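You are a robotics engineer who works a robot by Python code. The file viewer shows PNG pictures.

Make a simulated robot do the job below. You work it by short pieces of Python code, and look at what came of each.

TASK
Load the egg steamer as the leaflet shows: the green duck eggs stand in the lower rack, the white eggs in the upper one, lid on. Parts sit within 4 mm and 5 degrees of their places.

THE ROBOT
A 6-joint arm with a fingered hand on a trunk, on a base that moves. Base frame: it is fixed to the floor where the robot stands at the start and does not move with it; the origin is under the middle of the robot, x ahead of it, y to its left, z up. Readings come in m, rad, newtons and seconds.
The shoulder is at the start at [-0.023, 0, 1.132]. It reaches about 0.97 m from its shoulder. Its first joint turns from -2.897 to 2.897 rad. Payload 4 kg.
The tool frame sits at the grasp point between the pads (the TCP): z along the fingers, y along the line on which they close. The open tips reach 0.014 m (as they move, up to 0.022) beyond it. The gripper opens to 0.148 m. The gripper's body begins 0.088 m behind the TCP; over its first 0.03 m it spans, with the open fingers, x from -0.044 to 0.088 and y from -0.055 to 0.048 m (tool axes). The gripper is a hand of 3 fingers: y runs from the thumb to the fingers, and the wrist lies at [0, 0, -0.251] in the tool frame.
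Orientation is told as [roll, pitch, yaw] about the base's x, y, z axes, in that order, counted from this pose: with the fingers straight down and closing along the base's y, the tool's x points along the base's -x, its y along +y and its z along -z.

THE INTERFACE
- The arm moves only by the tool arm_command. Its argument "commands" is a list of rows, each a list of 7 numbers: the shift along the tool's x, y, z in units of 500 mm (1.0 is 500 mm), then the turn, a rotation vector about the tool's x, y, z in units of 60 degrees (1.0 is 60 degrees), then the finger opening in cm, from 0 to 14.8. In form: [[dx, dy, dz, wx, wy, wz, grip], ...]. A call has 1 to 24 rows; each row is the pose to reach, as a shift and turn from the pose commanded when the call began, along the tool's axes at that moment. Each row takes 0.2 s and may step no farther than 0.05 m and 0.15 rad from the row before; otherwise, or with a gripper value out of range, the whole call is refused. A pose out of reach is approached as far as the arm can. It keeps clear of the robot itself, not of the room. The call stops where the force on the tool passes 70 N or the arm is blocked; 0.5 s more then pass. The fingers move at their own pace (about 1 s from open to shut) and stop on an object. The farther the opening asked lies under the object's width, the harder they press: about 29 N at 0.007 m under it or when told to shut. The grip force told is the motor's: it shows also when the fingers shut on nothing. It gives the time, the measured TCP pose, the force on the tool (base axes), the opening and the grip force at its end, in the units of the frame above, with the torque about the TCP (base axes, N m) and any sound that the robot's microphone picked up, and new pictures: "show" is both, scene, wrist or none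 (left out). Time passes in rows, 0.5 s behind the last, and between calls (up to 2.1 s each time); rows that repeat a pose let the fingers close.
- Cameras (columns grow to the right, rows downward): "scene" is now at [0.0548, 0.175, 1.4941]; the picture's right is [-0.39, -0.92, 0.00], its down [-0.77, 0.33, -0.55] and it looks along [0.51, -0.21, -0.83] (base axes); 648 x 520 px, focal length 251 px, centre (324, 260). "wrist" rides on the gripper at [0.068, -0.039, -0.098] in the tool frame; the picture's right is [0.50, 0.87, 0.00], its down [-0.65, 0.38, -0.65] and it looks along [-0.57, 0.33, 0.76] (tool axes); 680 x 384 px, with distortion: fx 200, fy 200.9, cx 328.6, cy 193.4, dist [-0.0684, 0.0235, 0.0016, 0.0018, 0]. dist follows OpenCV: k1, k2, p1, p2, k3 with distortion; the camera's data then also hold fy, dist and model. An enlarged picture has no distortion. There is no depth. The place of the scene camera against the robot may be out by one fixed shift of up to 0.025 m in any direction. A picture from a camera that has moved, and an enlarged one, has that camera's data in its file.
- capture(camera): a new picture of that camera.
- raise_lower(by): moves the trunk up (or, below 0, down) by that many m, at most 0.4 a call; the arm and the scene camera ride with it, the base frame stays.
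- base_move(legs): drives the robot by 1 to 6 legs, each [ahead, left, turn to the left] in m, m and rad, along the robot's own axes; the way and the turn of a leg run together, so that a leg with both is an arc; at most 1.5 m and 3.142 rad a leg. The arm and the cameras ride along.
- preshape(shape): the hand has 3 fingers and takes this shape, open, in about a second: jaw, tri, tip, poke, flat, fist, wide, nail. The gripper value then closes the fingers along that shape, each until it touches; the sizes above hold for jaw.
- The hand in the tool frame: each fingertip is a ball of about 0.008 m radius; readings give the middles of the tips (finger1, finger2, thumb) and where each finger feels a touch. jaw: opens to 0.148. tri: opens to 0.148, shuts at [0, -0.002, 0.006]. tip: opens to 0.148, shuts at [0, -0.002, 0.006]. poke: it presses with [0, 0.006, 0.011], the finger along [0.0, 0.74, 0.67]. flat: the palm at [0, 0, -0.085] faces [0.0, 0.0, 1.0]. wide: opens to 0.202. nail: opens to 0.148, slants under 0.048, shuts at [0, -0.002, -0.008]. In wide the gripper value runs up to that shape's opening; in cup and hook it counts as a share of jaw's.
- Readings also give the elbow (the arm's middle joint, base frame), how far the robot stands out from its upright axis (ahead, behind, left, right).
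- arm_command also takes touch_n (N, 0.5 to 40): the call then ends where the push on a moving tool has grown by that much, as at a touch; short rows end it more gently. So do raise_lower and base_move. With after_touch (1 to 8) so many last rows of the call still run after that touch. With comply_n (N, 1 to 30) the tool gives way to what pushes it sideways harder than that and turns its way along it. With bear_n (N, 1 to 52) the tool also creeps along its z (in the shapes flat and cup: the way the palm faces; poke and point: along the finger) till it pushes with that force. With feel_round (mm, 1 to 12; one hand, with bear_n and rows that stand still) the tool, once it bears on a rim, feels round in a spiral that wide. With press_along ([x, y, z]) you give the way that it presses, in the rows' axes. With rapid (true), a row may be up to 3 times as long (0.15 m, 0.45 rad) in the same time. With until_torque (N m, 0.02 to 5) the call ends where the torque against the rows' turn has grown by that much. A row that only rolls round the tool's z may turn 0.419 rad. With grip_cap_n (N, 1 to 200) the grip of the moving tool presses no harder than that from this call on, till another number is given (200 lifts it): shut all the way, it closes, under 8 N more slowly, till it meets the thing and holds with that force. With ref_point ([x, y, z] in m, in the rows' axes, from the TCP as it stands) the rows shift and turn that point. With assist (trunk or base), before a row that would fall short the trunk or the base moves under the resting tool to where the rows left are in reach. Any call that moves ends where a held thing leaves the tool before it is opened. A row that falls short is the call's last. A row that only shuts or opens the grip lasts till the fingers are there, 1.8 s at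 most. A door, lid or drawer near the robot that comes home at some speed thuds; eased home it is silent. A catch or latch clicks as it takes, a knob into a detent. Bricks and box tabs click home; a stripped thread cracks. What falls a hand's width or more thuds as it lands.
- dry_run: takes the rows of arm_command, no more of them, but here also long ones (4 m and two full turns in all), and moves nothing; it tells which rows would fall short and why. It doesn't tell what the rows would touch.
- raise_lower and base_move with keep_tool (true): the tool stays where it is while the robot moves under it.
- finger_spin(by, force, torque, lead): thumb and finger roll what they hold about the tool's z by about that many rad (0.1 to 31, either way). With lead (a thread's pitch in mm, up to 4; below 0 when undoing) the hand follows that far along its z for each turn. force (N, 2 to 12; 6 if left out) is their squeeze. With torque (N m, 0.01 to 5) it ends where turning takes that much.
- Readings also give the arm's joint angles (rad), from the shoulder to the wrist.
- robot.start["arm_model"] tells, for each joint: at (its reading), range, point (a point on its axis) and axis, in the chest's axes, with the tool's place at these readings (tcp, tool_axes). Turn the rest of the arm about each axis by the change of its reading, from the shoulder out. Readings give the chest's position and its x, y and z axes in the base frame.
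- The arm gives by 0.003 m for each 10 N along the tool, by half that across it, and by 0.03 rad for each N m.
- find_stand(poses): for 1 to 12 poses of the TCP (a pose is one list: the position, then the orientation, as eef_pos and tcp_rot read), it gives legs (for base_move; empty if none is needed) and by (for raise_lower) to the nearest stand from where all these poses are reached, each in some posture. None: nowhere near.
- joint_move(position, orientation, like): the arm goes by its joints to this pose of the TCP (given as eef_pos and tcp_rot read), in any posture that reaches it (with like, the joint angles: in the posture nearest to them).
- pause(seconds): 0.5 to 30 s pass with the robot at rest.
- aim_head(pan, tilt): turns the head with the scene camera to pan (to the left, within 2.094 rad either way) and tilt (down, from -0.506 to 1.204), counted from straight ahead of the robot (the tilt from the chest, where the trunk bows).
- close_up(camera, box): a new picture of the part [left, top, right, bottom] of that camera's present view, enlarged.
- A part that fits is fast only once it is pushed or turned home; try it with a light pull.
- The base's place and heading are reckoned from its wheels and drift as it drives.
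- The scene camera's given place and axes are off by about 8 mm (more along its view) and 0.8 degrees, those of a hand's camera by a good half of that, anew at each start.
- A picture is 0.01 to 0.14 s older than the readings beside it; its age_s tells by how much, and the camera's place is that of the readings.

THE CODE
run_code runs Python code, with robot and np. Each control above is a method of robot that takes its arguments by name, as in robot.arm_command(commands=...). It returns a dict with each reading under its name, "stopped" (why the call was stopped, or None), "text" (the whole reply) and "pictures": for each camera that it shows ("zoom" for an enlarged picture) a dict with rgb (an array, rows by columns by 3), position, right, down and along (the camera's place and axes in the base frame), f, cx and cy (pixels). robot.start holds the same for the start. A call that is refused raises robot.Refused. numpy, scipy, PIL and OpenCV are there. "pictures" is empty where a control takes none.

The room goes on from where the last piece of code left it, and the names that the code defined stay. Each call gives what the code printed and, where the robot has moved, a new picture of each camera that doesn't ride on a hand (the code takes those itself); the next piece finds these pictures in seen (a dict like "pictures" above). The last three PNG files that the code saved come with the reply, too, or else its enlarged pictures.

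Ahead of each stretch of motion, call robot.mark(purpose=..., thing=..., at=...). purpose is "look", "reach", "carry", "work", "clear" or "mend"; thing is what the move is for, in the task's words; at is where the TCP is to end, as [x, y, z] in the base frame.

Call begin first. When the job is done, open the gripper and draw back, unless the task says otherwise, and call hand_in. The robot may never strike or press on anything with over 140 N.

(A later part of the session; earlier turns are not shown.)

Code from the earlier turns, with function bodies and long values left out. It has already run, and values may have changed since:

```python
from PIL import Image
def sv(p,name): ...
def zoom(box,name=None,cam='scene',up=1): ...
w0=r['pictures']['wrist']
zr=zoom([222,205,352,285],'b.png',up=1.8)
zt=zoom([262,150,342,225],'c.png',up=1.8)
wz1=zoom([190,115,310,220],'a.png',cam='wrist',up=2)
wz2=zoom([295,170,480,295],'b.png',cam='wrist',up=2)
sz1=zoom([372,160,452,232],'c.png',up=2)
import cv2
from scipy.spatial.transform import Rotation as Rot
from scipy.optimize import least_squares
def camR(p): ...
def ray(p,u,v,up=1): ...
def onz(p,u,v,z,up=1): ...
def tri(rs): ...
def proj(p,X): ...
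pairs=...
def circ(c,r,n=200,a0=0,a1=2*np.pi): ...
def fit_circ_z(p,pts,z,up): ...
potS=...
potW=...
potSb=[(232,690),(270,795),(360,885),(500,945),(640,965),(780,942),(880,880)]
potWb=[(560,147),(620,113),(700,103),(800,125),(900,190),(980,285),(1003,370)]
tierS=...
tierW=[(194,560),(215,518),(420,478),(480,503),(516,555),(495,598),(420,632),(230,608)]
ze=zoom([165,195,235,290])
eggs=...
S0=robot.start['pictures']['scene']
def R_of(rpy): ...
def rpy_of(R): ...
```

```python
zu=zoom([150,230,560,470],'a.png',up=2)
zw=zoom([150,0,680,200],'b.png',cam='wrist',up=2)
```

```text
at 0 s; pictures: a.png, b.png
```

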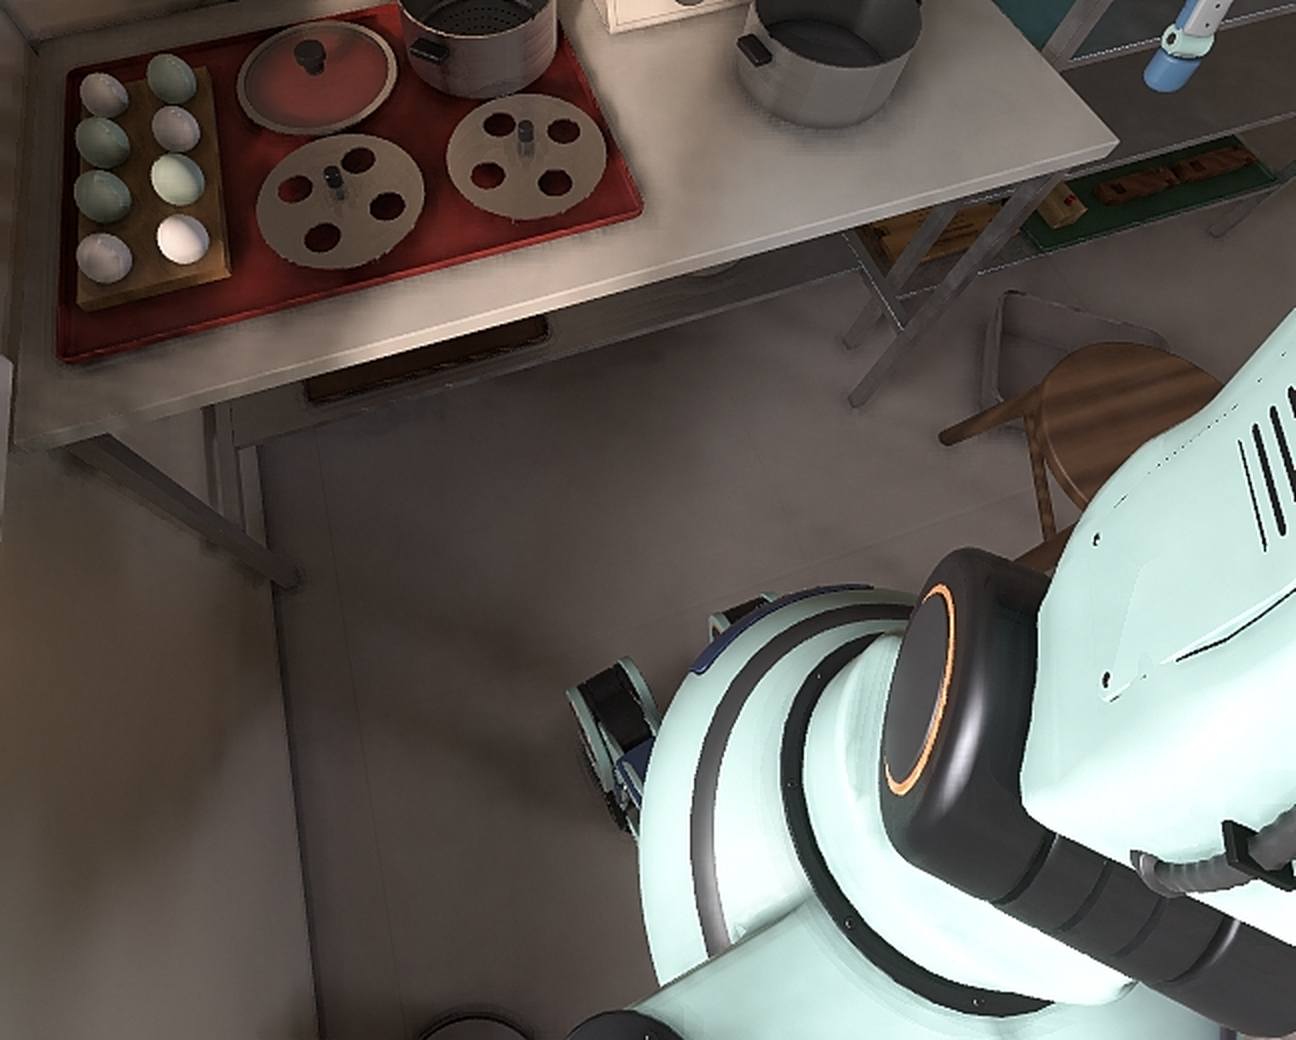

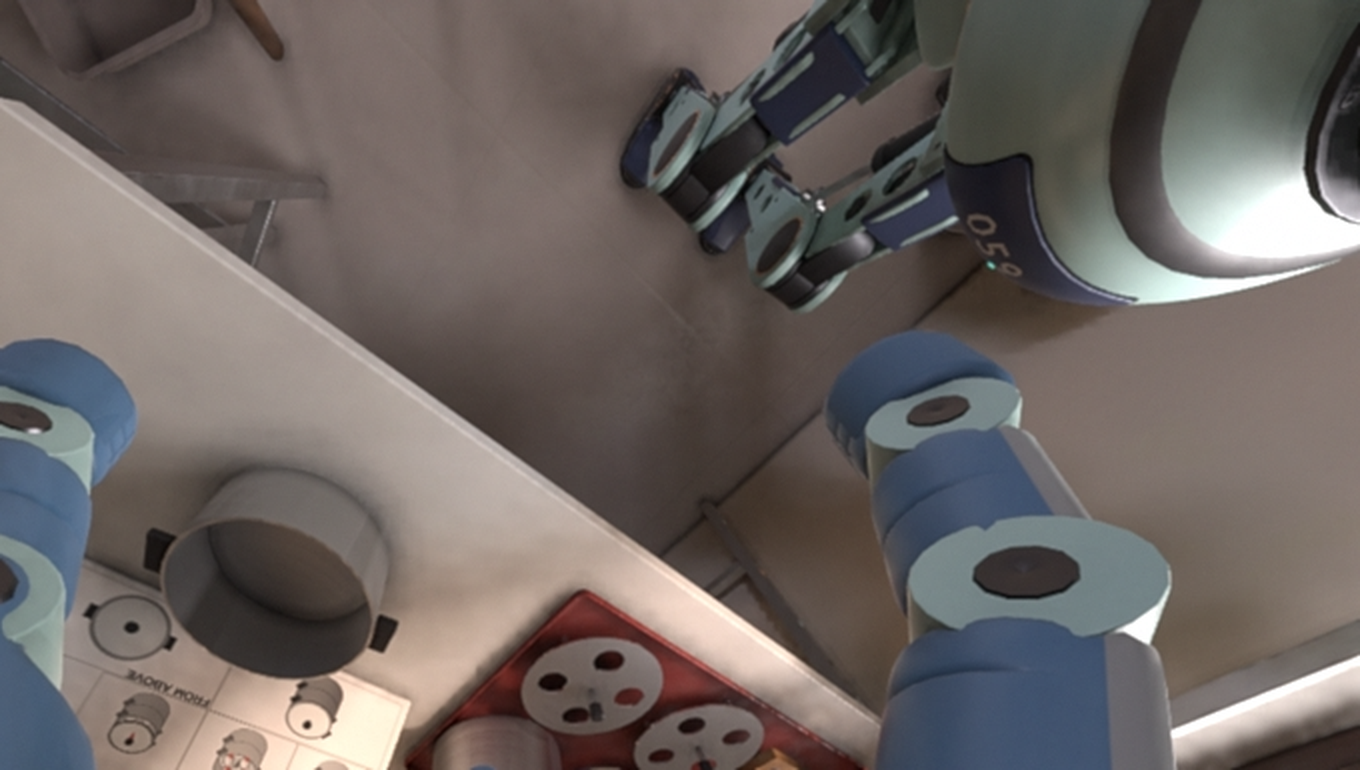

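```python
print('knee L',tri([ray(zu,600,680,2),ray(zw,795,300,2)]))
print('knee R',tri([ray(zu,740,605,2),ray(zw,683,210,2)]))
print('plate corner',tri([ray(zu,697,672,2),ray(zw,1138,299,2)]),tri([ray(zu,872,587,2),ray(zw,1028,155,2)]))
print('leg L',tri([ray(zu,288,585,2),ray(zw,707,505,2)]),'leg R',tri([ray(zu,857,405,2),ray(zw,322,187,2)]),'stool',tri([ray(zu,945,442,2),ray(zw,277,55,2)]))
for z in (0.75,0.8,0.85,0.9,0.95):
    print(z,[onz(zu,u,v,z,2)[:2] for u,v in [(640,800),(690,680),(780,600),(860,586)]],[onz(zw,u,v,z,2)[:2] for u,v in [(945,170),(975,255),(1060,297),(1150,304)]])
for z in (0.85,0.9,0.95,1.0): print('sill',z,onz(S0,153,297,z),onz(S0,139,515,z))
AM=robot.start['arm_model']
JI=[0,1,3,4,5,6]
def fk(q,chest=np.array([-0.051,0.0004,1.1349]),axes=np.array([[0.992,0,-0.126],[0,1,0],[0.126,0,0.992]]),pts=False):
    R=np.eye(3);t=np.zeros(3);P=[]
    for i in range(7):
        a=np.array(AM['axis'][i]);p=np.array(AM['point'][i])
        P.append(R@p+t)
        if np.linalg.norm(a)<0.5: continue
        Ri=Rot.from_rotvec(a/np.linalg.norm(a)*(q[i]-AM['at'][i])).as_matrix()
        t=R@(p-Ri@p)+t; R=R@Ri
    C=np.array(axes).T
    pos=C@(R@np.array(AM['tcp'])+t)+chest; Rt=C@R@np.array(AM['tool_axes']).T
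    if pts: return pos,Rt,[C@x+chest for x in P]
    return pos,Rt
print(fk(AM['at']))
lo=np.array([r[0] for r in AM['range']])[JI];hi=np.array([r[1] for r in AM['range']])[JI]
def ik(pos,R,q0,**kw):
    def f(x):
        q=np.zeros(7);q[JI]=x;p,Rt=fk(q,**kw)
        U,_,Vt=np.linalg.svd(Rt);return np.r_[p-pos,0.2*Rot.from_matrix((U@Vt)@R.T).as_rotvec()]
    s=least_squares(f,np.clip(np.array(q0)[JI],lo+1e-3,hi-1e-3),bounds=(lo,hi));q=np.zeros(7);q[JI]=s.x;return q,np.linalg.norm(s.fun)
for bx,by in [(0.18,0.03),(0.2,0.05),(0.22,0.03)]:
    ch=np.array([-0.051+bx,by,1.1349])
    for P in [[0.772,0.38,0.875],[0.772,0.38,0.97],[0.56,0.33,0.875],[0.59,-0.39,0.875],[0.54,-0.358,1.1],[0.73,-0.02,1.05],[0.538,0,0.89]]:
        q,e=ik(np.array(P),R_of([0,0,0]),[0,0.8,0,1,0,1.2,-1.6],chest=ch);print(bx,by,P,q,round(e,4))
```

```text
knee L (array([0.1013, 0.0911, 0.4431]), [0.0019, 0.0019])
knee R (array([ 0.1071, -0.1047,  0.4234]), [0.0033, 0.0033])
plate corner (array([0.0565, 0.061 , 0.8768]), [0.0055, 0.0055]) (array([ 0.0568, -0.0795,  0.88  ]), [0.0035, 0.0035])
leg L (array([0.4585, 0.4907, 0.0303]), [0.0008, 0.0008]) leg R (array([ 0.3536, -0.5951,  0.0304]), [0.0027, 0.0027]) stool (array([ 0.2327, -0.7193,  0.0048]), [0.0051, 0.0051])
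0.75 [array([0.0043, 0.1217]), array([0.0602, 0.048 ]), array([ 0.0833, -0.0523]), array([ 0.0658, -0.1224])] [array([ 0.033 , -0.0403]), array([0.05  , 0.0336]), array([0.0293, 0.1272]), array([-0.0071,  0.2005])]
0.8 [array([0.0077, 0.1253]), array([0.0599, 0.0566]), array([ 0.0814, -0.037 ]), array([ 0.0651, -0.1024])] [array([ 0.0511, -0.0687]), array([ 0.0664, -0.002 ]), array([0.0478, 0.0827]), array([0.0148, 0.1489])]
0.85 [array([0.0111, 0.1288]), array([0.0595, 0.0651]), array([ 0.0795, -0.0218]), array([ 0.0643, -0.0824])] [array([ 0.0692, -0.0972]), array([ 0.0828, -0.0376]), array([0.0662, 0.0381]), array([0.0368, 0.0973])]
0.9 [array([0.0144, 0.1324]), array([0.0592, 0.0736]), array([ 0.0776, -0.0065]), array([ 0.0636, -0.0625])] [array([ 0.0872, -0.1257]), array([ 0.0993, -0.0732]), array([ 0.0846, -0.0065]), array([0.0587, 0.0456])]
0.95 [array([0.0178, 0.136 ]), array([0.0588, 0.0822]), array([0.0756, 0.0088]), array([ 0.0629, -0.0425])] [array([ 0.1053, -0.1542]), array([ 0.1157, -0.1087]), array([ 0.103 , -0.0511]), array([ 0.0806, -0.006 ])]
sill 0.85 [0.5186 0.4989 0.85  ] [0.0612 0.5419 0.85  ]
sill 0.9 [0.4826 0.4738 0.9   ] [0.0607 0.5134 0.9   ]
sill 0.95 [0.4466 0.4486 0.95  ] [0.0602 0.4849 0.95  ]
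sill 1.0 [0.4106 0.4235 1.    ] [0.0597 0.4565 1.    ]
(array([ 0.2896, -0.2977,  1.1737]), array([[-1.    , -0.0002,  0.0004],
       [-0.0002,  1.    , -0.0001],
       [-0.0004, -0.0001, -1.    ]]))
0.18 0.03 [0.772, 0.38, 0.875] [-0.5215  1.1539  0.      0.6561 -0.0668  1.2226 -1.0299] 0.0
0.18 0.03 [0.772, 0.38, 0.97] [-0.5302  1.0573  0.      0.5788 -0.0647  1.3966 -1.0329] 0.0
0.18 0.03 [0.56, 0.33, 0.875] [-0.645   0.6132  0.      1.8254 -0.1333  0.6059 -0.8199] 0.0
0.18 0.03 [0.59, -0.39, 0.875] [ 0.7754  0.8251  0.      1.3897  0.1188  0.8397 -2.4217] 0.0
0.18 0.03 [0.54, -0.358, 1.1] [ 0.836   0.401   0.      1.4643  0.1008  1.193  -2.4402] 0.0
0.18 0.03 [0.73, -0.02, 1.05] [ 0.0915  0.4838  0.      1.4095  0.0128  1.1223 -1.6671] 0.0
0.18 0.03 [0.538, 0, 0.89] [ 0.0799  0.3639  0.      2.248   0.0257  0.4038 -1.6737] 0.0
0.2 0.05 [0.772, 0.38, 0.875] [-0.5105  1.0268  0.      0.921  -0.0696  1.0844 -1.0311] 0.0
0.2 0.05 [0.772, 0.38, 0.97] [-0.5193  0.9109  0.      0.8727 -0.0659  1.2487 -1.034 ] 0.0
0.2 0.05 [0.56, 0.33, 0.875] [-0.6364  0.5654  0.      1.9301 -0.144   0.5488 -0.8152] 0.0
0.2 0.05 [0.59, -0.39, 0.875] [ 0.8223  0.83    0.      1.3883  0.1243  0.8408 -2.4722] 0.0
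0.2 0.05 [0.54, -0.358, 1.1] [ 0.8896  0.4086  0.      1.46    0.1055  1.1949 -2.4954] 0.0
0.2 0.05 [0.73, -0.02, 1.05] [ 0.1324  0.4376  0.      1.4906  0.0188  1.0881 -1.711 ] 0.0
0.2 0.05 [0.538, 0, 0.89] [ 0.1399  0.3391  0.      2.3052  0.0484  0.3724 -1.7547] 0.0
0.22 0.03 [0.772, 0.38, 0.875] [-0.5511  1.003   0.      0.9763 -0.0758  1.0556 -0.9858] 0.0
0.22 0.03 [0.772, 0.38, 0.97] [-0.5607  0.8843  0.      0.9311 -0.0714  1.2198 -0.9892] 0.0
0.22 0.03 [0.56, 0.33, 0.875] [-0.696   0.5644  0.      1.9427 -0.157   0.5427 -0.744 ] 0.0
0.22 0.03 [0.59, -0.39, 0.875] [ 0.8239  0.7675  0.      1.5226  0.1333  0.7698 -2.4867] 0.0
0.22 0.03 [0.54, -0.358, 1.1] [ 0.8953  0.3347  0.      1.5787  0.108   1.1511 -2.5063] 0.0
0.22 0.03 [0.73, -0.02, 1.05] [ 0.0986  0.3812  0.      1.5854  0.0144  1.0492 -1.6758] 0.0
0.22 0.03 [0.538, 0, 0.89] [ 0.0893  0.3075  0.      2.3754  0.0345  0.3329 -1.692 ] 0.0
at 0 s; pictures: none, as the robot has not moved
```

```python
robot.mark(purpose='reach',thing='lower rack',at=[0.488,-0.268,1.174])
r=robot.base_move(legs=[[0.20,0.03,0.0]]); print(r['text'])
S1=r['pictures']['scene']; print({k:v for k,v in S1.items() if k!='rgb'})
w1=robot.capture(camera='wrist')['pictures']['wrist']
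Image.fromarray(w1['rgb']).resize((1360,768),Image.LANCZOS).save('a.png')
last=r
```

```text
t: 1.9
eef_pos: [0.4838, -0.2687, 1.1733]
tcp_rot: [0.0, -0.001, 0.002]
force: [0.2, -0.1, 0.1]
torque: [0.0, -0.01, 0.0]
opening: 0.1477
gripper_force: 0.1
shape: jaw
fingertips: [[0.0712, 0.0408, 0.0057], [-0.0707, 0.0408, 0.0062], [0.0, -0.0823, 0.0065]]
joint angles: [0.833, 0.052, 0.0, 1.747, 0.098, 1.257, -2.429]
elbow: [0.2558, -0.0111, 1.4956]
trunk travel left (down, up): [-0.281, 0.036]
robot x, y, heading: [0.1958, 0.0296, -0.0]
stands out: [0.372, 0.273, 0.353, 0.389]
chest position: [0.1428, 0.0313, 1.1361]
chest axes: [[0.992, 0.0008, -0.1266], [-0.0008, 1.0, -0.0001], [0.1266, 0.0002, 0.992]]
head pan, tilt: [-0.4, 0.988]
{'position': array([0.2497, 0.2054, 1.4941]), 'right': array([-0.3888, -0.9213,  0.0003]), 'down': array([-0.7693,  0.3244, -0.5504]), 'along': array([ 0.507 , -0.2142, -0.8349]), 'f': 251.1, 'cx': 324.0, 'cy': 260.0, 'age_s': 0.043}
at 2 s; pictures: scene, a.png
```

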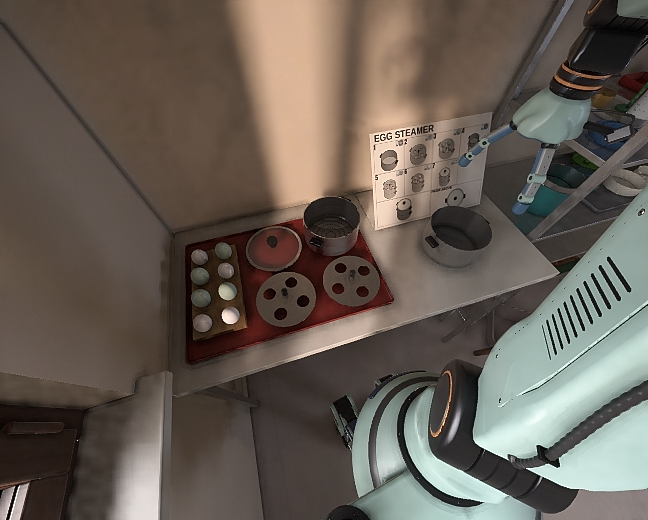

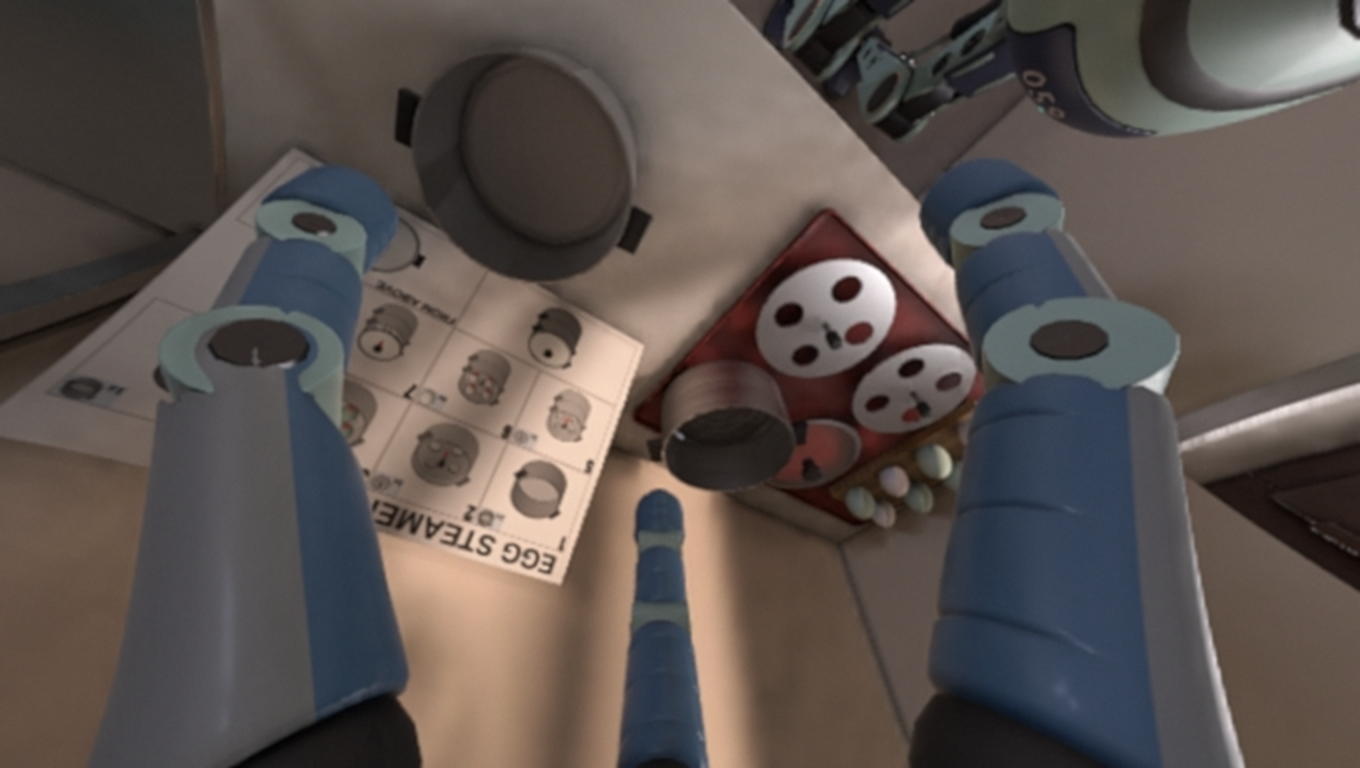

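```python
VIEWS=[]
def grab(cam,box,tag,name=None,up=2):
    z=zoom(box,name,cam=cam,up=up); z=dict(z); z['cam']=cam; z['tag']=tag; z['tcp']=np.array(last['eef_pos']); z['Rt']=R_of(last['tcp_rot']); z['t']=last['t']
    VIEWS.append(z); return z
s_pot=grab('scene',[415,200,500,272],'pot')
s_tier=grab('scene',[295,190,370,260],'tier')
s_r1=grab('scene',[315,250,387,312],'r1')
s_r2=grab('scene',[250,266,323,332],'r2')
s_lid=grab('scene',[238,220,310,277],'lid')
s_egg=grab('scene',[182,236,255,342],'eggs')
w_pot=grab('wrist',[188,15,335,148],'pot')
w_r1=grab('wrist',[368,122,458,195],'r1')
w_r2=grab('wrist',[415,165,495,222],'r2')
w_tier=grab('wrist',[318,175,436,252],'tier')
w_egg=grab('wrist',[405,205,495,272],'eggs')
def mont(vs,name,cols=2,up=1):
    H=max(v['rgb'].shape[0] for v in vs);W=max(v['rgb'].shape[1] for v in vs)
    rows=(len(vs)+cols-1)//cols;M=np.zeros((rows*H,cols*W,3),np.uint8)
    for i,v in enumerate(vs):
        a=v['rgb'];M[i//cols*H:i//cols*H+a.shape[0],i%cols*W:i%cols*W+a.shape[1]]=a
    Image.fromarray(M).resize((int(M.shape[1]*up),int(M.shape[0]*up))).save(name)
mont([s_pot,s_tier,s_r1,s_r2],'a.png');mont([w_pot,w_r1,w_r2,w_tier],'b.png');mont([s_lid,s_egg,w_egg],'c.png')
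```

```text
at 2 s; pictures: a.png, b.png, c.png
```

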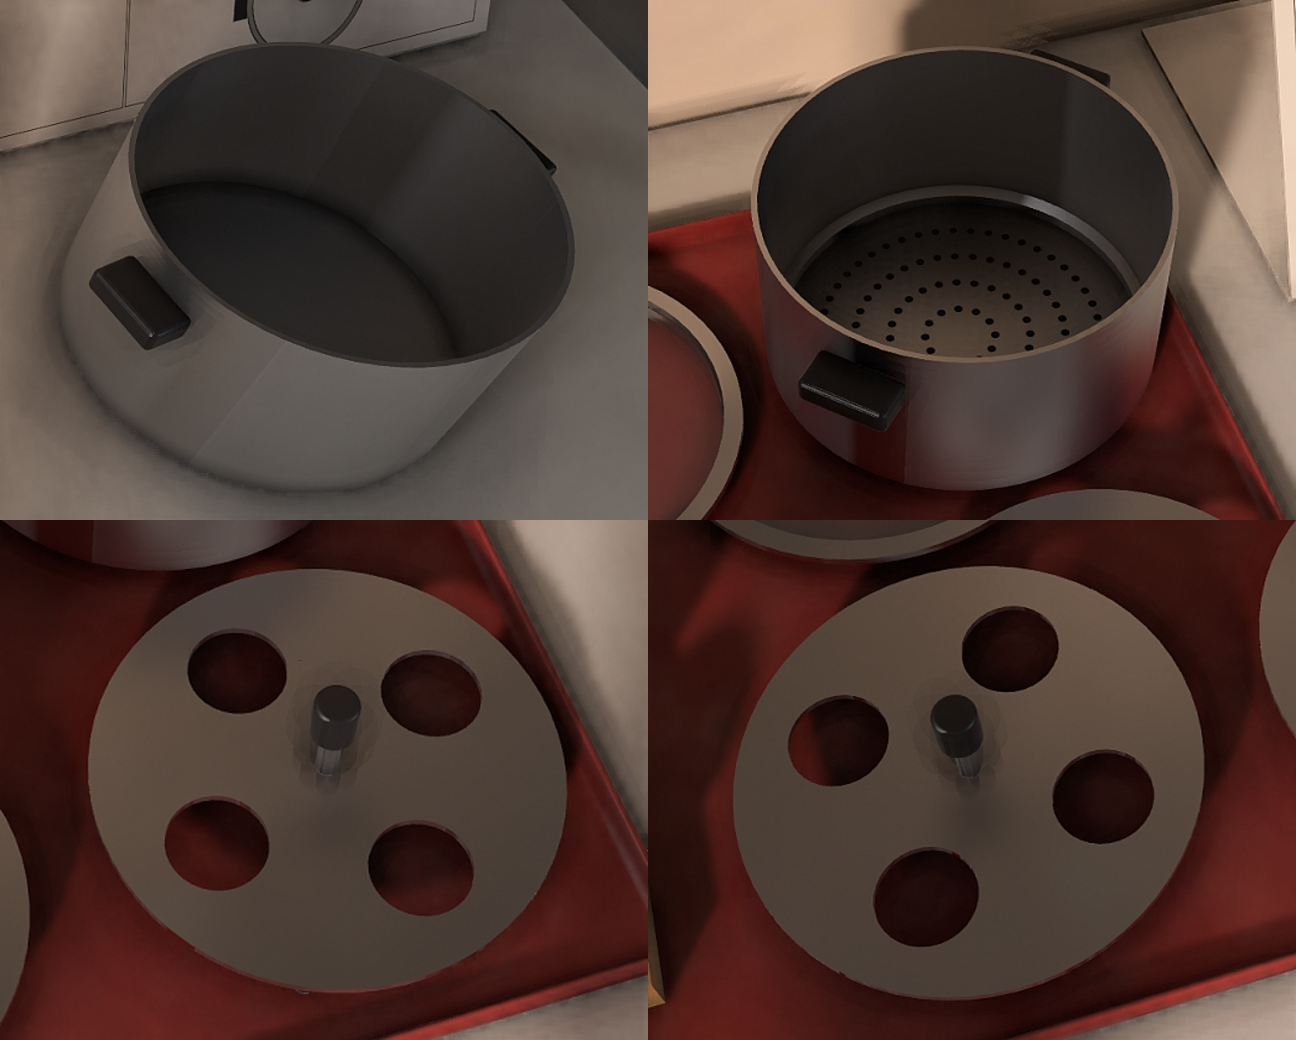

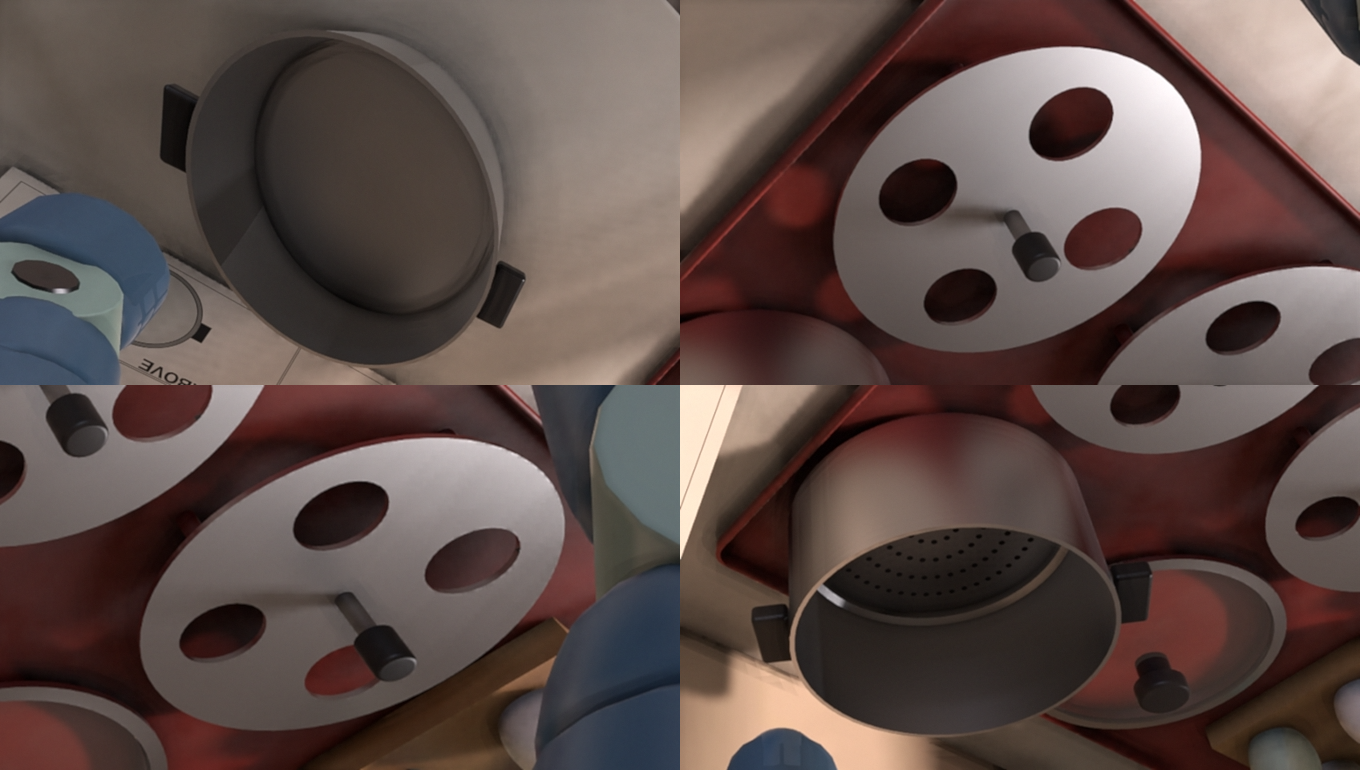

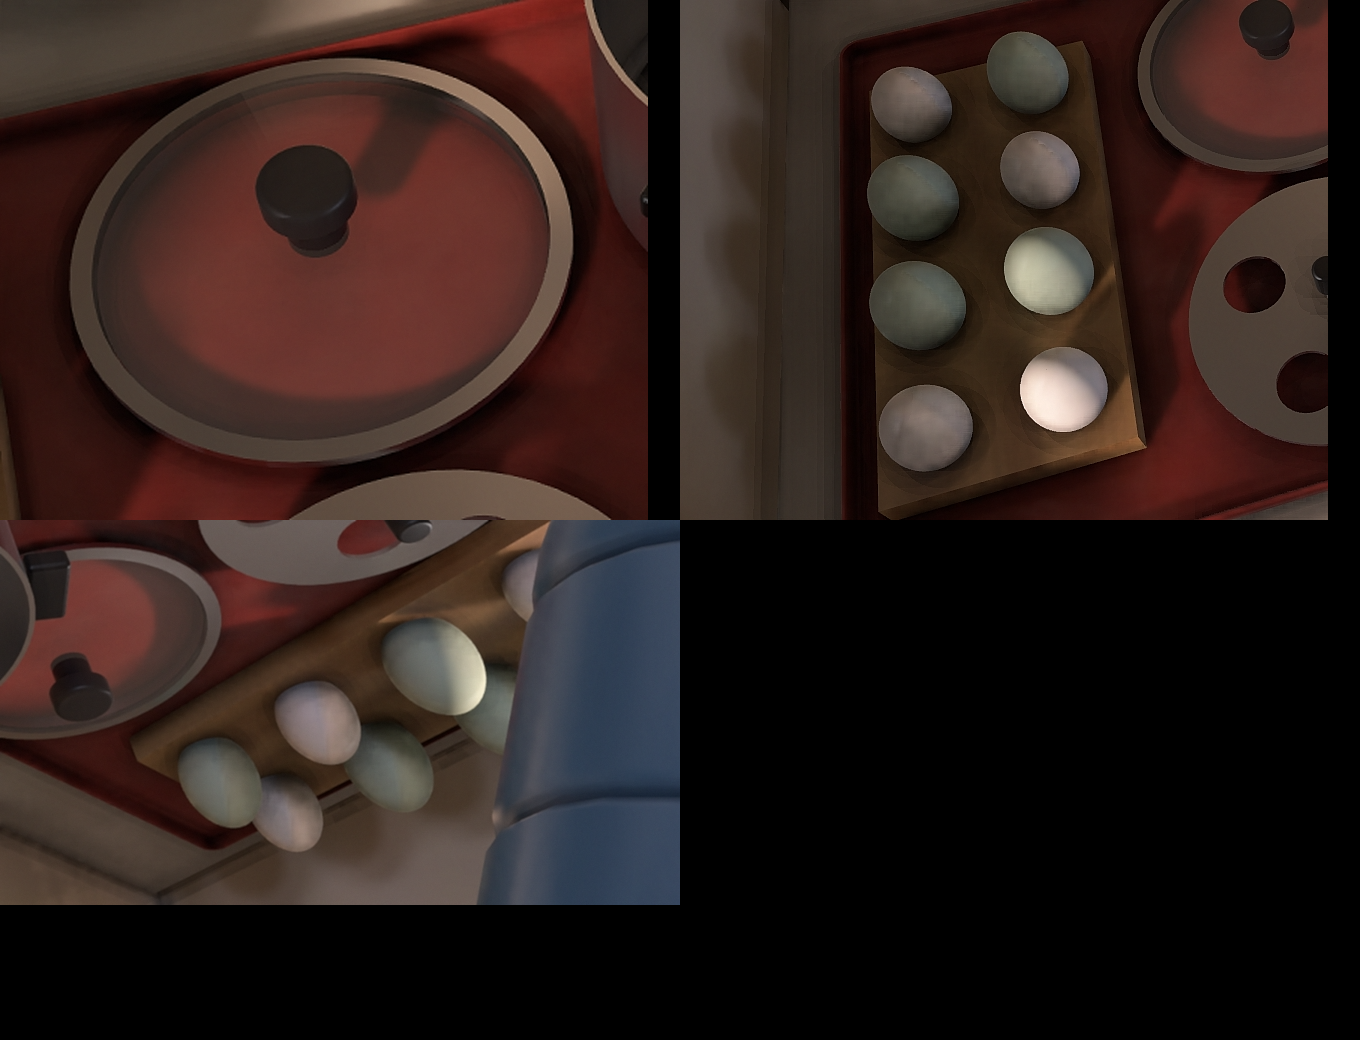

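```python
from scipy.ndimage import map_coordinates, gaussian_filter
def chan(v,ch='g',sig=1.0):
    a=v['rgb'].astype(float)
    im={'g':a[...,1],'r':a[...,0],'l':a.mean(2),'b':a[...,2]}[ch]
    return gaussian_filter(im,sig)
def edge_search(im,uv,nrm,pol,win):
    s=np.arange(-win,win+0.01,0.25)
    P=uv[:,None,:]+s[None,:,None]*nrm[:,None,:]
    I=map_coordinates(im,[P[...,1]-0.5,P[...,0]-0.5],order=3,mode='nearest')
    g=np.gradient(I,s,axis=1); g=np.abs(g) if pol==0 else g*pol
    k=g.argmax(1); st=g.max(1)
    H,W=im.shape; ok=(k>0)&(k<len(s)-1)&(uv[:,0]>win+2)&(uv[:,0]<W-win-2)&(uv[:,1]>win+2)&(uv[:,1]<H-win-2)
    return uv+s[k][:,None]*nrm,st,ok
def ell_pts(e,n):
    t=np.linspace(0,2*np.pi,n,endpoint=False);cx,cy,a,b,th=e;c,s=np.cos(th),np.sin(th)
    x,y=a*np.cos(t),b*np.sin(t);nx,ny=np.cos(t)/a,np.sin(t)/b
    N=np.c_[c*nx-s*ny,s*nx+c*ny];N/=np.linalg.norm(N,axis=1)[:,None]
    return np.c_[cx+c*x-s*y,cy+s*x+c*y],N
def ell_res(e,P):
    cx,cy,a,b,th=e;c,s=np.cos(th),np.sin(th);d=P-[cx,cy];x=c*d[:,0]+s*d[:,1];y=-s*d[:,0]+c*d[:,1]
    F=np.sqrt((x/a)**2+(y/b)**2);G=np.sqrt((x/a/a)**2+(y/b/b)**2)/F
    return (F-1)/G
def fit_ell(P):
    (cx,cy),(A,B),an=cv2.fitEllipse(np.array(P,np.float32));return np.array([cx,cy,A/2,B/2,np.radians(an)])
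def trace(v,init,pol,ch='g',wins=(7,3,2),n=90,minst=1.0,mask=None,sig=1.0):
    im=chan(v,ch,sig);e=fit_ell(init)
    for w in wins:
        uv,N=ell_pts(e,n);P,st,ok=edge_search(im,uv,N,pol,w);ok&=st>minst
        if mask is not None: ok&=mask(P)
        P=P[ok]
        e=least_squares(ell_res,e,args=(P,),loss='cauchy',f_scale=0.5).x
    r=ell_res(e,P);P=P[np.abs(r)<0.8]
    return P,e
def init_c(v,u,w,z,r):
    c=onz(v,u,w,z);return proj(v,circ(c,r,40))
def init_p(v,pts,z):
    x,_=fit_circ_z(v,pts,z,1);return proj(v,circ([x[0],x[1],z],x[2],40))
OBS=[]
def add(v,feat,P):
    OBS.append((v,feat,P)); v.setdefault('dbg',[]).append(P); return len(P)
def dbg(vs,name,cols=2,up=1):
    out=[]
    for v in vs:
        a=v['rgb'].copy()
        for P in v.get('dbg',[]):
            for u,w in P: cv2.circle(a,(int(u),int(w)),1,(0,255,0),-1)
        out.append({'rgb':a})
    mont(out,name,cols,up)
# hole order: azimuth ascending (ccw from above)
def rack(v,name,ctr,holes,z=0.862):
    n=[add(v,(name,'plate'),trace(v,init_c(v,*ctr,z,0.0795),-1,wins=(14,5,2),n=120,minst=2)[0])]
    for i,h in enumerate(holes):
        if h is None: continue
        n.append(add(v,(name,'h%d'%i),trace(v,init_c(v,*h,z,0.0165),1,wins=(6,3,2),n=40,minst=2)[0]))
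    print(name,n)
rack(s_r1,'r1',(327,252),[(237,151),(217,323),(421,347),(431,173)])
rack(s_r2,'r2',(967-648,253),[(838-648,220),(926-648,377),(1103-648,277),(1010-648,129)])
rack(w_r1,'r1',(1012-680,215),[(960-680,296),(1103-680,239),(1071-680,123),(918-680,192)])
rack(w_r2,'r2',(345,597-385),[None,(473,561-385),(341,515-385),(222,633-385)])
print(add(s_pot,('pot','rim'),trace(s_pot,init_p(s_pot,[(135,160),(300,48),(568,250),(410,361),(230,298)],0.93),1,'r',wins=(4,2,1.5),n=120,minst=0.8)[0]))
print(add(w_pot,('pot','rim'),trace(w_pot,init_p(w_pot,[(191,160),(305,35),(497,220),(380,361),(240,290)],0.93),1,'r',wins=(3,2,1.5),n=120,minst=0.8)[0]))
print(add(s_tier,('tier','rim'),trace(s_tier,init_p(s_tier,[(757-648,200),(965-648,50),(1173-648,205),(965-648,357)],0.93),1,'r',wins=(4,2,1.5),n=120)[0]))
print(add(w_tier,('tier','rim'),trace(w_tier,init_p(w_tier,[(795-680,650-385),(970-680,528-385),(1115-680,615-385),(940-680,733-385)],0.93),1,'r',wins=(4,2,1.5),n=120)[0]))
print(add(s_lid,('lid','rim'),trace(s_lid,init_p(s_lid,[(70,280),(350,58),(574,230),(300,462)],0.855),-1,'g',wins=(5,2,1.5),n=120)[0]))
print(add(w_tier,('lid','rim'),trace(w_tier,init_p(w_tier,[(1170-680,558-385),(1286-680,620-385),(1240-680,690-385),(1120-680,724-385),(1060-680,715-385)],0.855),-1,'g',wins=(5,2,1.5),n=120,mask=lambda P:(P[:,0]>480)|((P[:,1]>325)&(P[:,0]>385)))[0]))
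dbg([s_pot,s_tier,s_r1,s_r2],'a.png');dbg([w_pot,w_r1,w_r2,w_tier],'b.png')
```

```text
r1 [108, 36, 35, 36, 37]
r2 [106, 39, 36, 38, 39]
r1 [120, 30, 40, 40, 40]
r2 [120, 40, 40, 40]
109
85
120
120
119
72
at 2 s; pictures: a.png, b.png
```

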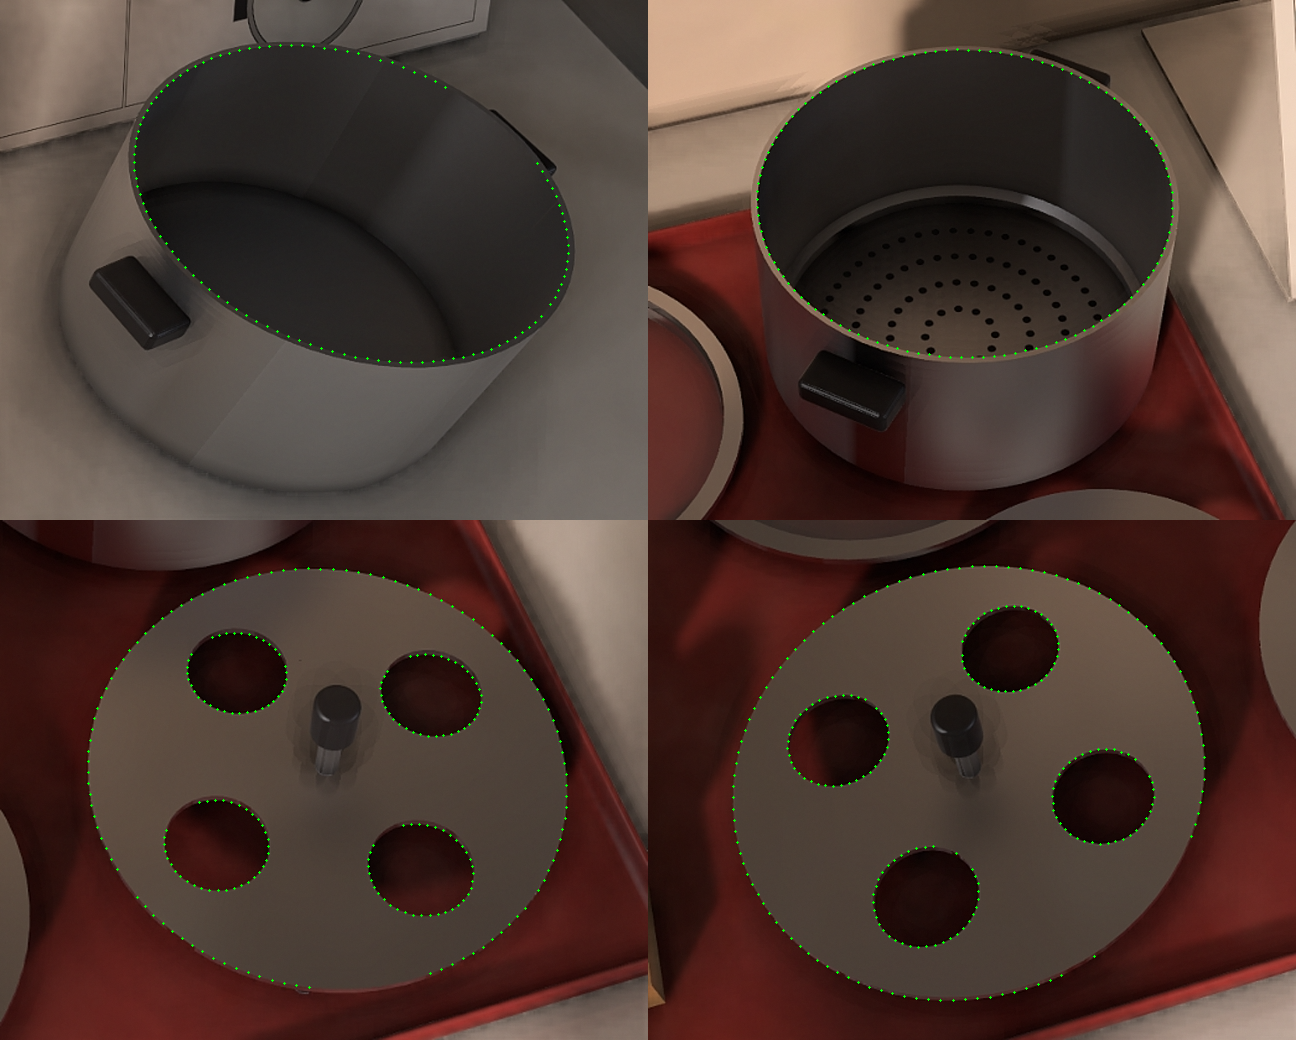

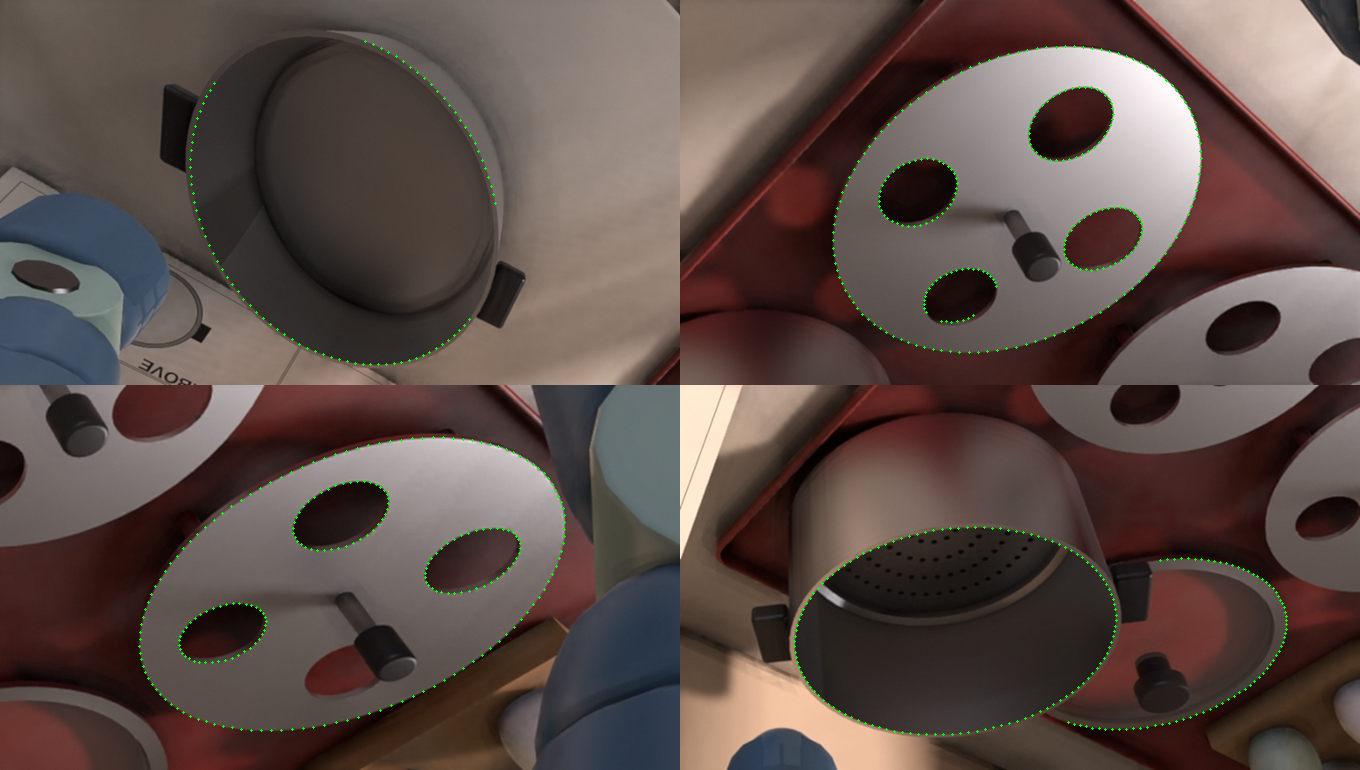

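```python
PAR=dict(wt=np.zeros(3),wr=np.zeros(3),st=np.zeros(3),sr=np.zeros(3),
 pot=np.array([0.541,-0.358,0.93]),tier=np.array([0.725,-0.02,0.93]),lid=np.array([0.74,0.165,0.855]),
 r1=np.array([0.538,-0.004,0.862,np.radians(15)]),r2=np.array([0.555,0.184,0.862,np.radians(55)]),
 dims=np.array([0.085,0.0795,0.048,0.0165,0.087]))
PRI=dict(wt=0.004,wr=np.radians(0.45),st=0.012,sr=np.radians(0.8))
def cor(v,par=None):
    par=par or PAR
    k='w' if v['cam']=='wrist' else 's'
    R=camR(v);pos=np.array(v['position'])+R@par[k+'t'];R=R@Rot.from_rotvec(par[k+'r']).as_matrix()
    key='v%s_%.1f'%(k,v['t'])
    if key in par:
        pos=pos+par[key][:3];R=Rot.from_rotvec(par[key][3:]).as_matrix()@R
    o={kk:v[kk] for kk in ('f','cx','cy','fy','dist','rgb') if kk in v}
    o.update(position=pos,right=R[:,0],down=R[:,1],along=R[:,2]);return o
def feat_circle(feat,par):
    n,k=feat;p=par[n];d=par['dims']
    if k=='rim': return p[:3],(d[4] if n.startswith('lid') else d[0])
    if k=='plate': return p[:3],d[1]
    if k[0]=='h':
        a=p[3]+int(k[1])*np.pi/2;return p[:3]+d[2]*np.array([np.cos(a),np.sin(a),0]),d[3]
def circ_res(c,C,rad,P):
    R=np.array([c['right'],c['down'],c['along']]).T;o=c['position']
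    def g(P):
        D=np.c_[(P[:,0]-c['cx'])/c['f'],(P[:,1]-c['cy'])/c['f'],np.ones(len(P))]@R.T
        X=o+D*((C[2]-o[2])/D[:,2])[:,None];return np.hypot(X[:,0]-C[0],X[:,1]-C[1])-rad
    g0=g(P);gu=g(P+[1,0])-g0;gv=g(P+[0,1])-g0
    return g0/np.hypot(gu,gv)
PTS=[]  # (view, name, uv)
EXTRA=[]
def BA(free=None,verbose=True,vsig=(0.0004,0.0012)):
    for v in [o[0] for o in OBS]+[o[0] for o in PTS]:
        key='v%s_%.1f'%(v['cam'][0],v['t'])
        if key not in PAR: PAR[key]=np.zeros(6)
    keys=free or list(PAR);sz=[len(PAR[k]) for k in keys];ix=np.cumsum([0]+sz)
    def un(x):
        p=dict(PAR)
        for i,k in enumerate(keys): p[k]=x[ix[i]:ix[i+1]]
        return p
    def res(x,split=False):
        p=un(x);out=[];cc={}
        for v,feat,P in OBS:
            if id(v) not in cc: cc[id(v)]=cor(v,p)
            C,rad=feat_circle(feat,p);out.append(circ_res(cc[id(v)],C,rad,P)/0.6*np.sqrt(min(1,16/len(P))))
        for v,n,uv in PTS:
            if id(v) not in cc: cc[id(v)]=cor(v,p)
            X=n(p) if callable(n) else p[n]
            out.append((proj(cc[id(v)],X)[0]-uv)/1.2)
        if split: return out
        for k,s in PRI.items(): out.append(p[k]/s)
        for k in p:
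            if k[:2] in('vw','vs'): out.append(np.r_[p[k][:3]/vsig[0],p[k][3:]/vsig[1]])
        for f in EXTRA: out.append(np.atleast_1d(f(p)))
        return np.concatenate(out)
    x0=np.concatenate([PAR[k] for k in keys])
    s=least_squares(res,x0,loss='soft_l1',x_scale=0.001);PAR.update(un(s.x))
    sd=np.sqrt(np.diag(np.linalg.pinv(s.jac.T@s.jac)))
    if verbose:
        for i,k in enumerate(keys):
            if k[:2] not in('vw','vs') or verbose==2: print(k,PAR[k],'+-',sd[ix[i]:ix[i+1]])
        print('cost',s.cost,[round(float(np.sqrt(np.mean(r**2))*0.6/np.sqrt(min(1,16/len(r)))),2) for r in res(s.x,True)])
BA()
```

```text
wt [-0.0001  0.0005  0.0005] +- [0.004  0.0039 0.0039]
wr [-0.0036  0.0019  0.0051] +- [0.0014 0.0049 0.0057]
st [ 0.0044  0.0035 -0.0029] +- [0.0097 0.0058 0.009 ]
sr [ 0.0002 -0.0013 -0.0016] +- [0.0015 0.0043 0.0063]
pot [ 0.5367 -0.3542  0.9341] +- [0.0051 0.0045 0.0092]
tier [ 0.7205 -0.0215  0.9359] +- [0.0086 0.0072 0.0091]
lid [0.7396 0.1669 0.8538] +- [0.0094 0.0109 0.0109]
r1 [ 0.5349 -0.0035  0.8657  0.2533] +- [0.0054 0.0072 0.0106 0.0075]
r2 [0.5527 0.1852 0.8664 0.9513] +- [0.0062 0.0111 0.0106 0.0075]
dims [0.084  0.0813 0.0479 0.0173 0.0877] +- [0.0019 0.0019 0.0011 0.0004 0.002 ]
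cost 200.9502387132648 [0.68, 1.6, 1.43, 1.47, 1.57, 0.87, 0.36, 0.54, 0.46, 0.36, 0.33, 1.49, 0.3, 0.26, 0.4, 0.23, 0.32, 0.22, 0.15, 0.42, 0.94, 0.28, 0.29, 0.29, 0.35]
at 2 s; pictures: none, as the robot has not moved
```

```python
from scipy.spatial.transform import Slerp
GRIP=[14.8]
def pose(): return np.array(last['eef_pos']),R_of(last['tcp_rot'])
def Ryaw(deg): return R_of([0,0,np.radians(deg)])
def rows_from(poses,grips):
    p0,R0=pose();rows=[]
    for (p,R),g in zip(poses,grips):
        rows.append([*(R0.T@(p-p0)/0.5),*(Rot.from_matrix(R0.T@R).as_rotvec()/np.radians(60)),float(g)])
    return [[float(x) for x in r] for r in rows]
def path(way,blend=0.04):
    W=[np.array(w,float) for w in way];out=[W[0]]
    for i in range(1,len(W)-1):
        a,b,c=W[i-1],W[i],W[i+1];la,lc=np.linalg.norm(b-a),np.linalg.norm(c-b)
        bl=blend[i-1] if isinstance(blend,(list,tuple)) else blend
        da=min(bl,la*(1.0 if i==1 else 0.5));dc=min(bl,lc*(1.0 if i==len(W)-2 else 0.5))
        s,e=b+(a-b)/la*da,b+(c-b)/lc*dc
        for t in np.linspace(0,1,15): out.append((1-t)**2*s+2*t*(1-t)*b+t*t*e)
    out.append(W[-1]);out=np.array(out)
    L=np.r_[0,np.cumsum(np.linalg.norm(np.diff(out,axis=0),axis=1))]
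    return out,L
def plan(way,R1=None,grip=None,vmax=0.045,acc=0.016,blend=0.04,rspan=(0,1),gspan=(0,1),wmax=0.14):
    p0,R0=pose();R1=R0 if R1 is None else R1;g0=GRIP[0];g1=g0 if grip is None else grip
    P,L=path([p0]+list(way),blend);T=L[-1];rv=Rot.from_matrix(R0.T@R1).as_rotvec();ang=np.linalg.norm(rv)
    for n in range(1,60):
        k=np.arange(n);w=np.minimum(np.minimum((k+0.75)*acc,(n-k-0.25)*acc),vmax)
        if w.sum()<T: continue
        s=np.cumsum(w)/w.sum()
        fr=np.clip((s-rspan[0])/(rspan[1]-rspan[0]),0,1)
        if np.max(np.diff(np.r_[0,fr]))*ang<=wmax: break
    fg=np.clip((s-gspan[0])/(gspan[1]-gspan[0]),0,1)
    poses=[(np.array([np.interp(si*T,L,P[:,j]) for j in range(3)]),R0@Rot.from_rotvec(rv*f).as_matrix()) for si,f in zip(s,fr)]
    return poses,[g0+(g1-g0)*f for f in fg]
def brief(r):
    print({k:r.get(k) for k in ('t','stopped','eef_pos','tcp_rot','force','torque','opening','gripper_force','fingertips')})
    extra=[l for l in r['text'].split('\n') if not l.startswith(('t:','eef_pos','tcp_rot','force:','torque:','opening','gripper_force','shape','fingertips','elbow','trunk','robot x','stands','chest axes','head'))]
    print(extra)
def run(poses,grips,**kw):
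    global last
    assert len(poses)<=24,len(poses)
    r=robot.arm_command(commands=rows_from(poses,grips),**kw);last=r;GRIP[0]=grips[-1];brief(r);return r
def move(way,R1=None,grip=None,kw={},**pk):
    poses,grips=plan(way,R1,grip,**pk);return run(poses,grips,**kw)
def wfull(name=None):
    w=dict(robot.capture(camera='wrist')['pictures']['wrist']);w['cam']='wrist';w['t']=last['t'];w['tcp']=np.array(last['eef_pos']);w['Rt']=R_of(last['tcp_rot'])
    if name: Image.fromarray(w['rgb']).resize((1360,768),Image.LANCZOS).save(name)
    return w
robot.mark(purpose='reach',thing='lower rack',at=[0.535,-0.0035,0.903])
move([[0.533,-0.03,1.05],[0.535,-0.0035,0.965]],Ryaw(-20),4.8,blend=0.08)
w2=wfull('a.png')
```

```text
{'t': 4.6, 'stopped': None, 'eef_pos': [0.5339, -0.0019, 0.9656], 'tcp_rot': [-0.001, 0.002, -0.345], 'force': [-0.3, -1.0, -0.5], 'torque': [-0.01, 0.0, 0.0], 'opening': 0.0455, 'gripper_force': 0.0, 'fingertips': [[0.024, 0.0144, 0.0047], [-0.0241, 0.0138, 0.0054], [0.0003, -0.0307, 0.0051]]}
['joint angles: [0.094, 0.152, 0.0, 2.271, 0.019, 0.597, -1.333]', "joints allow a turn about the tool's z of: [4.363, -1.571]", 'chest position: [0.1427, 0.0313, 1.136]']
at 5 s; pictures: scene, a.png
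```

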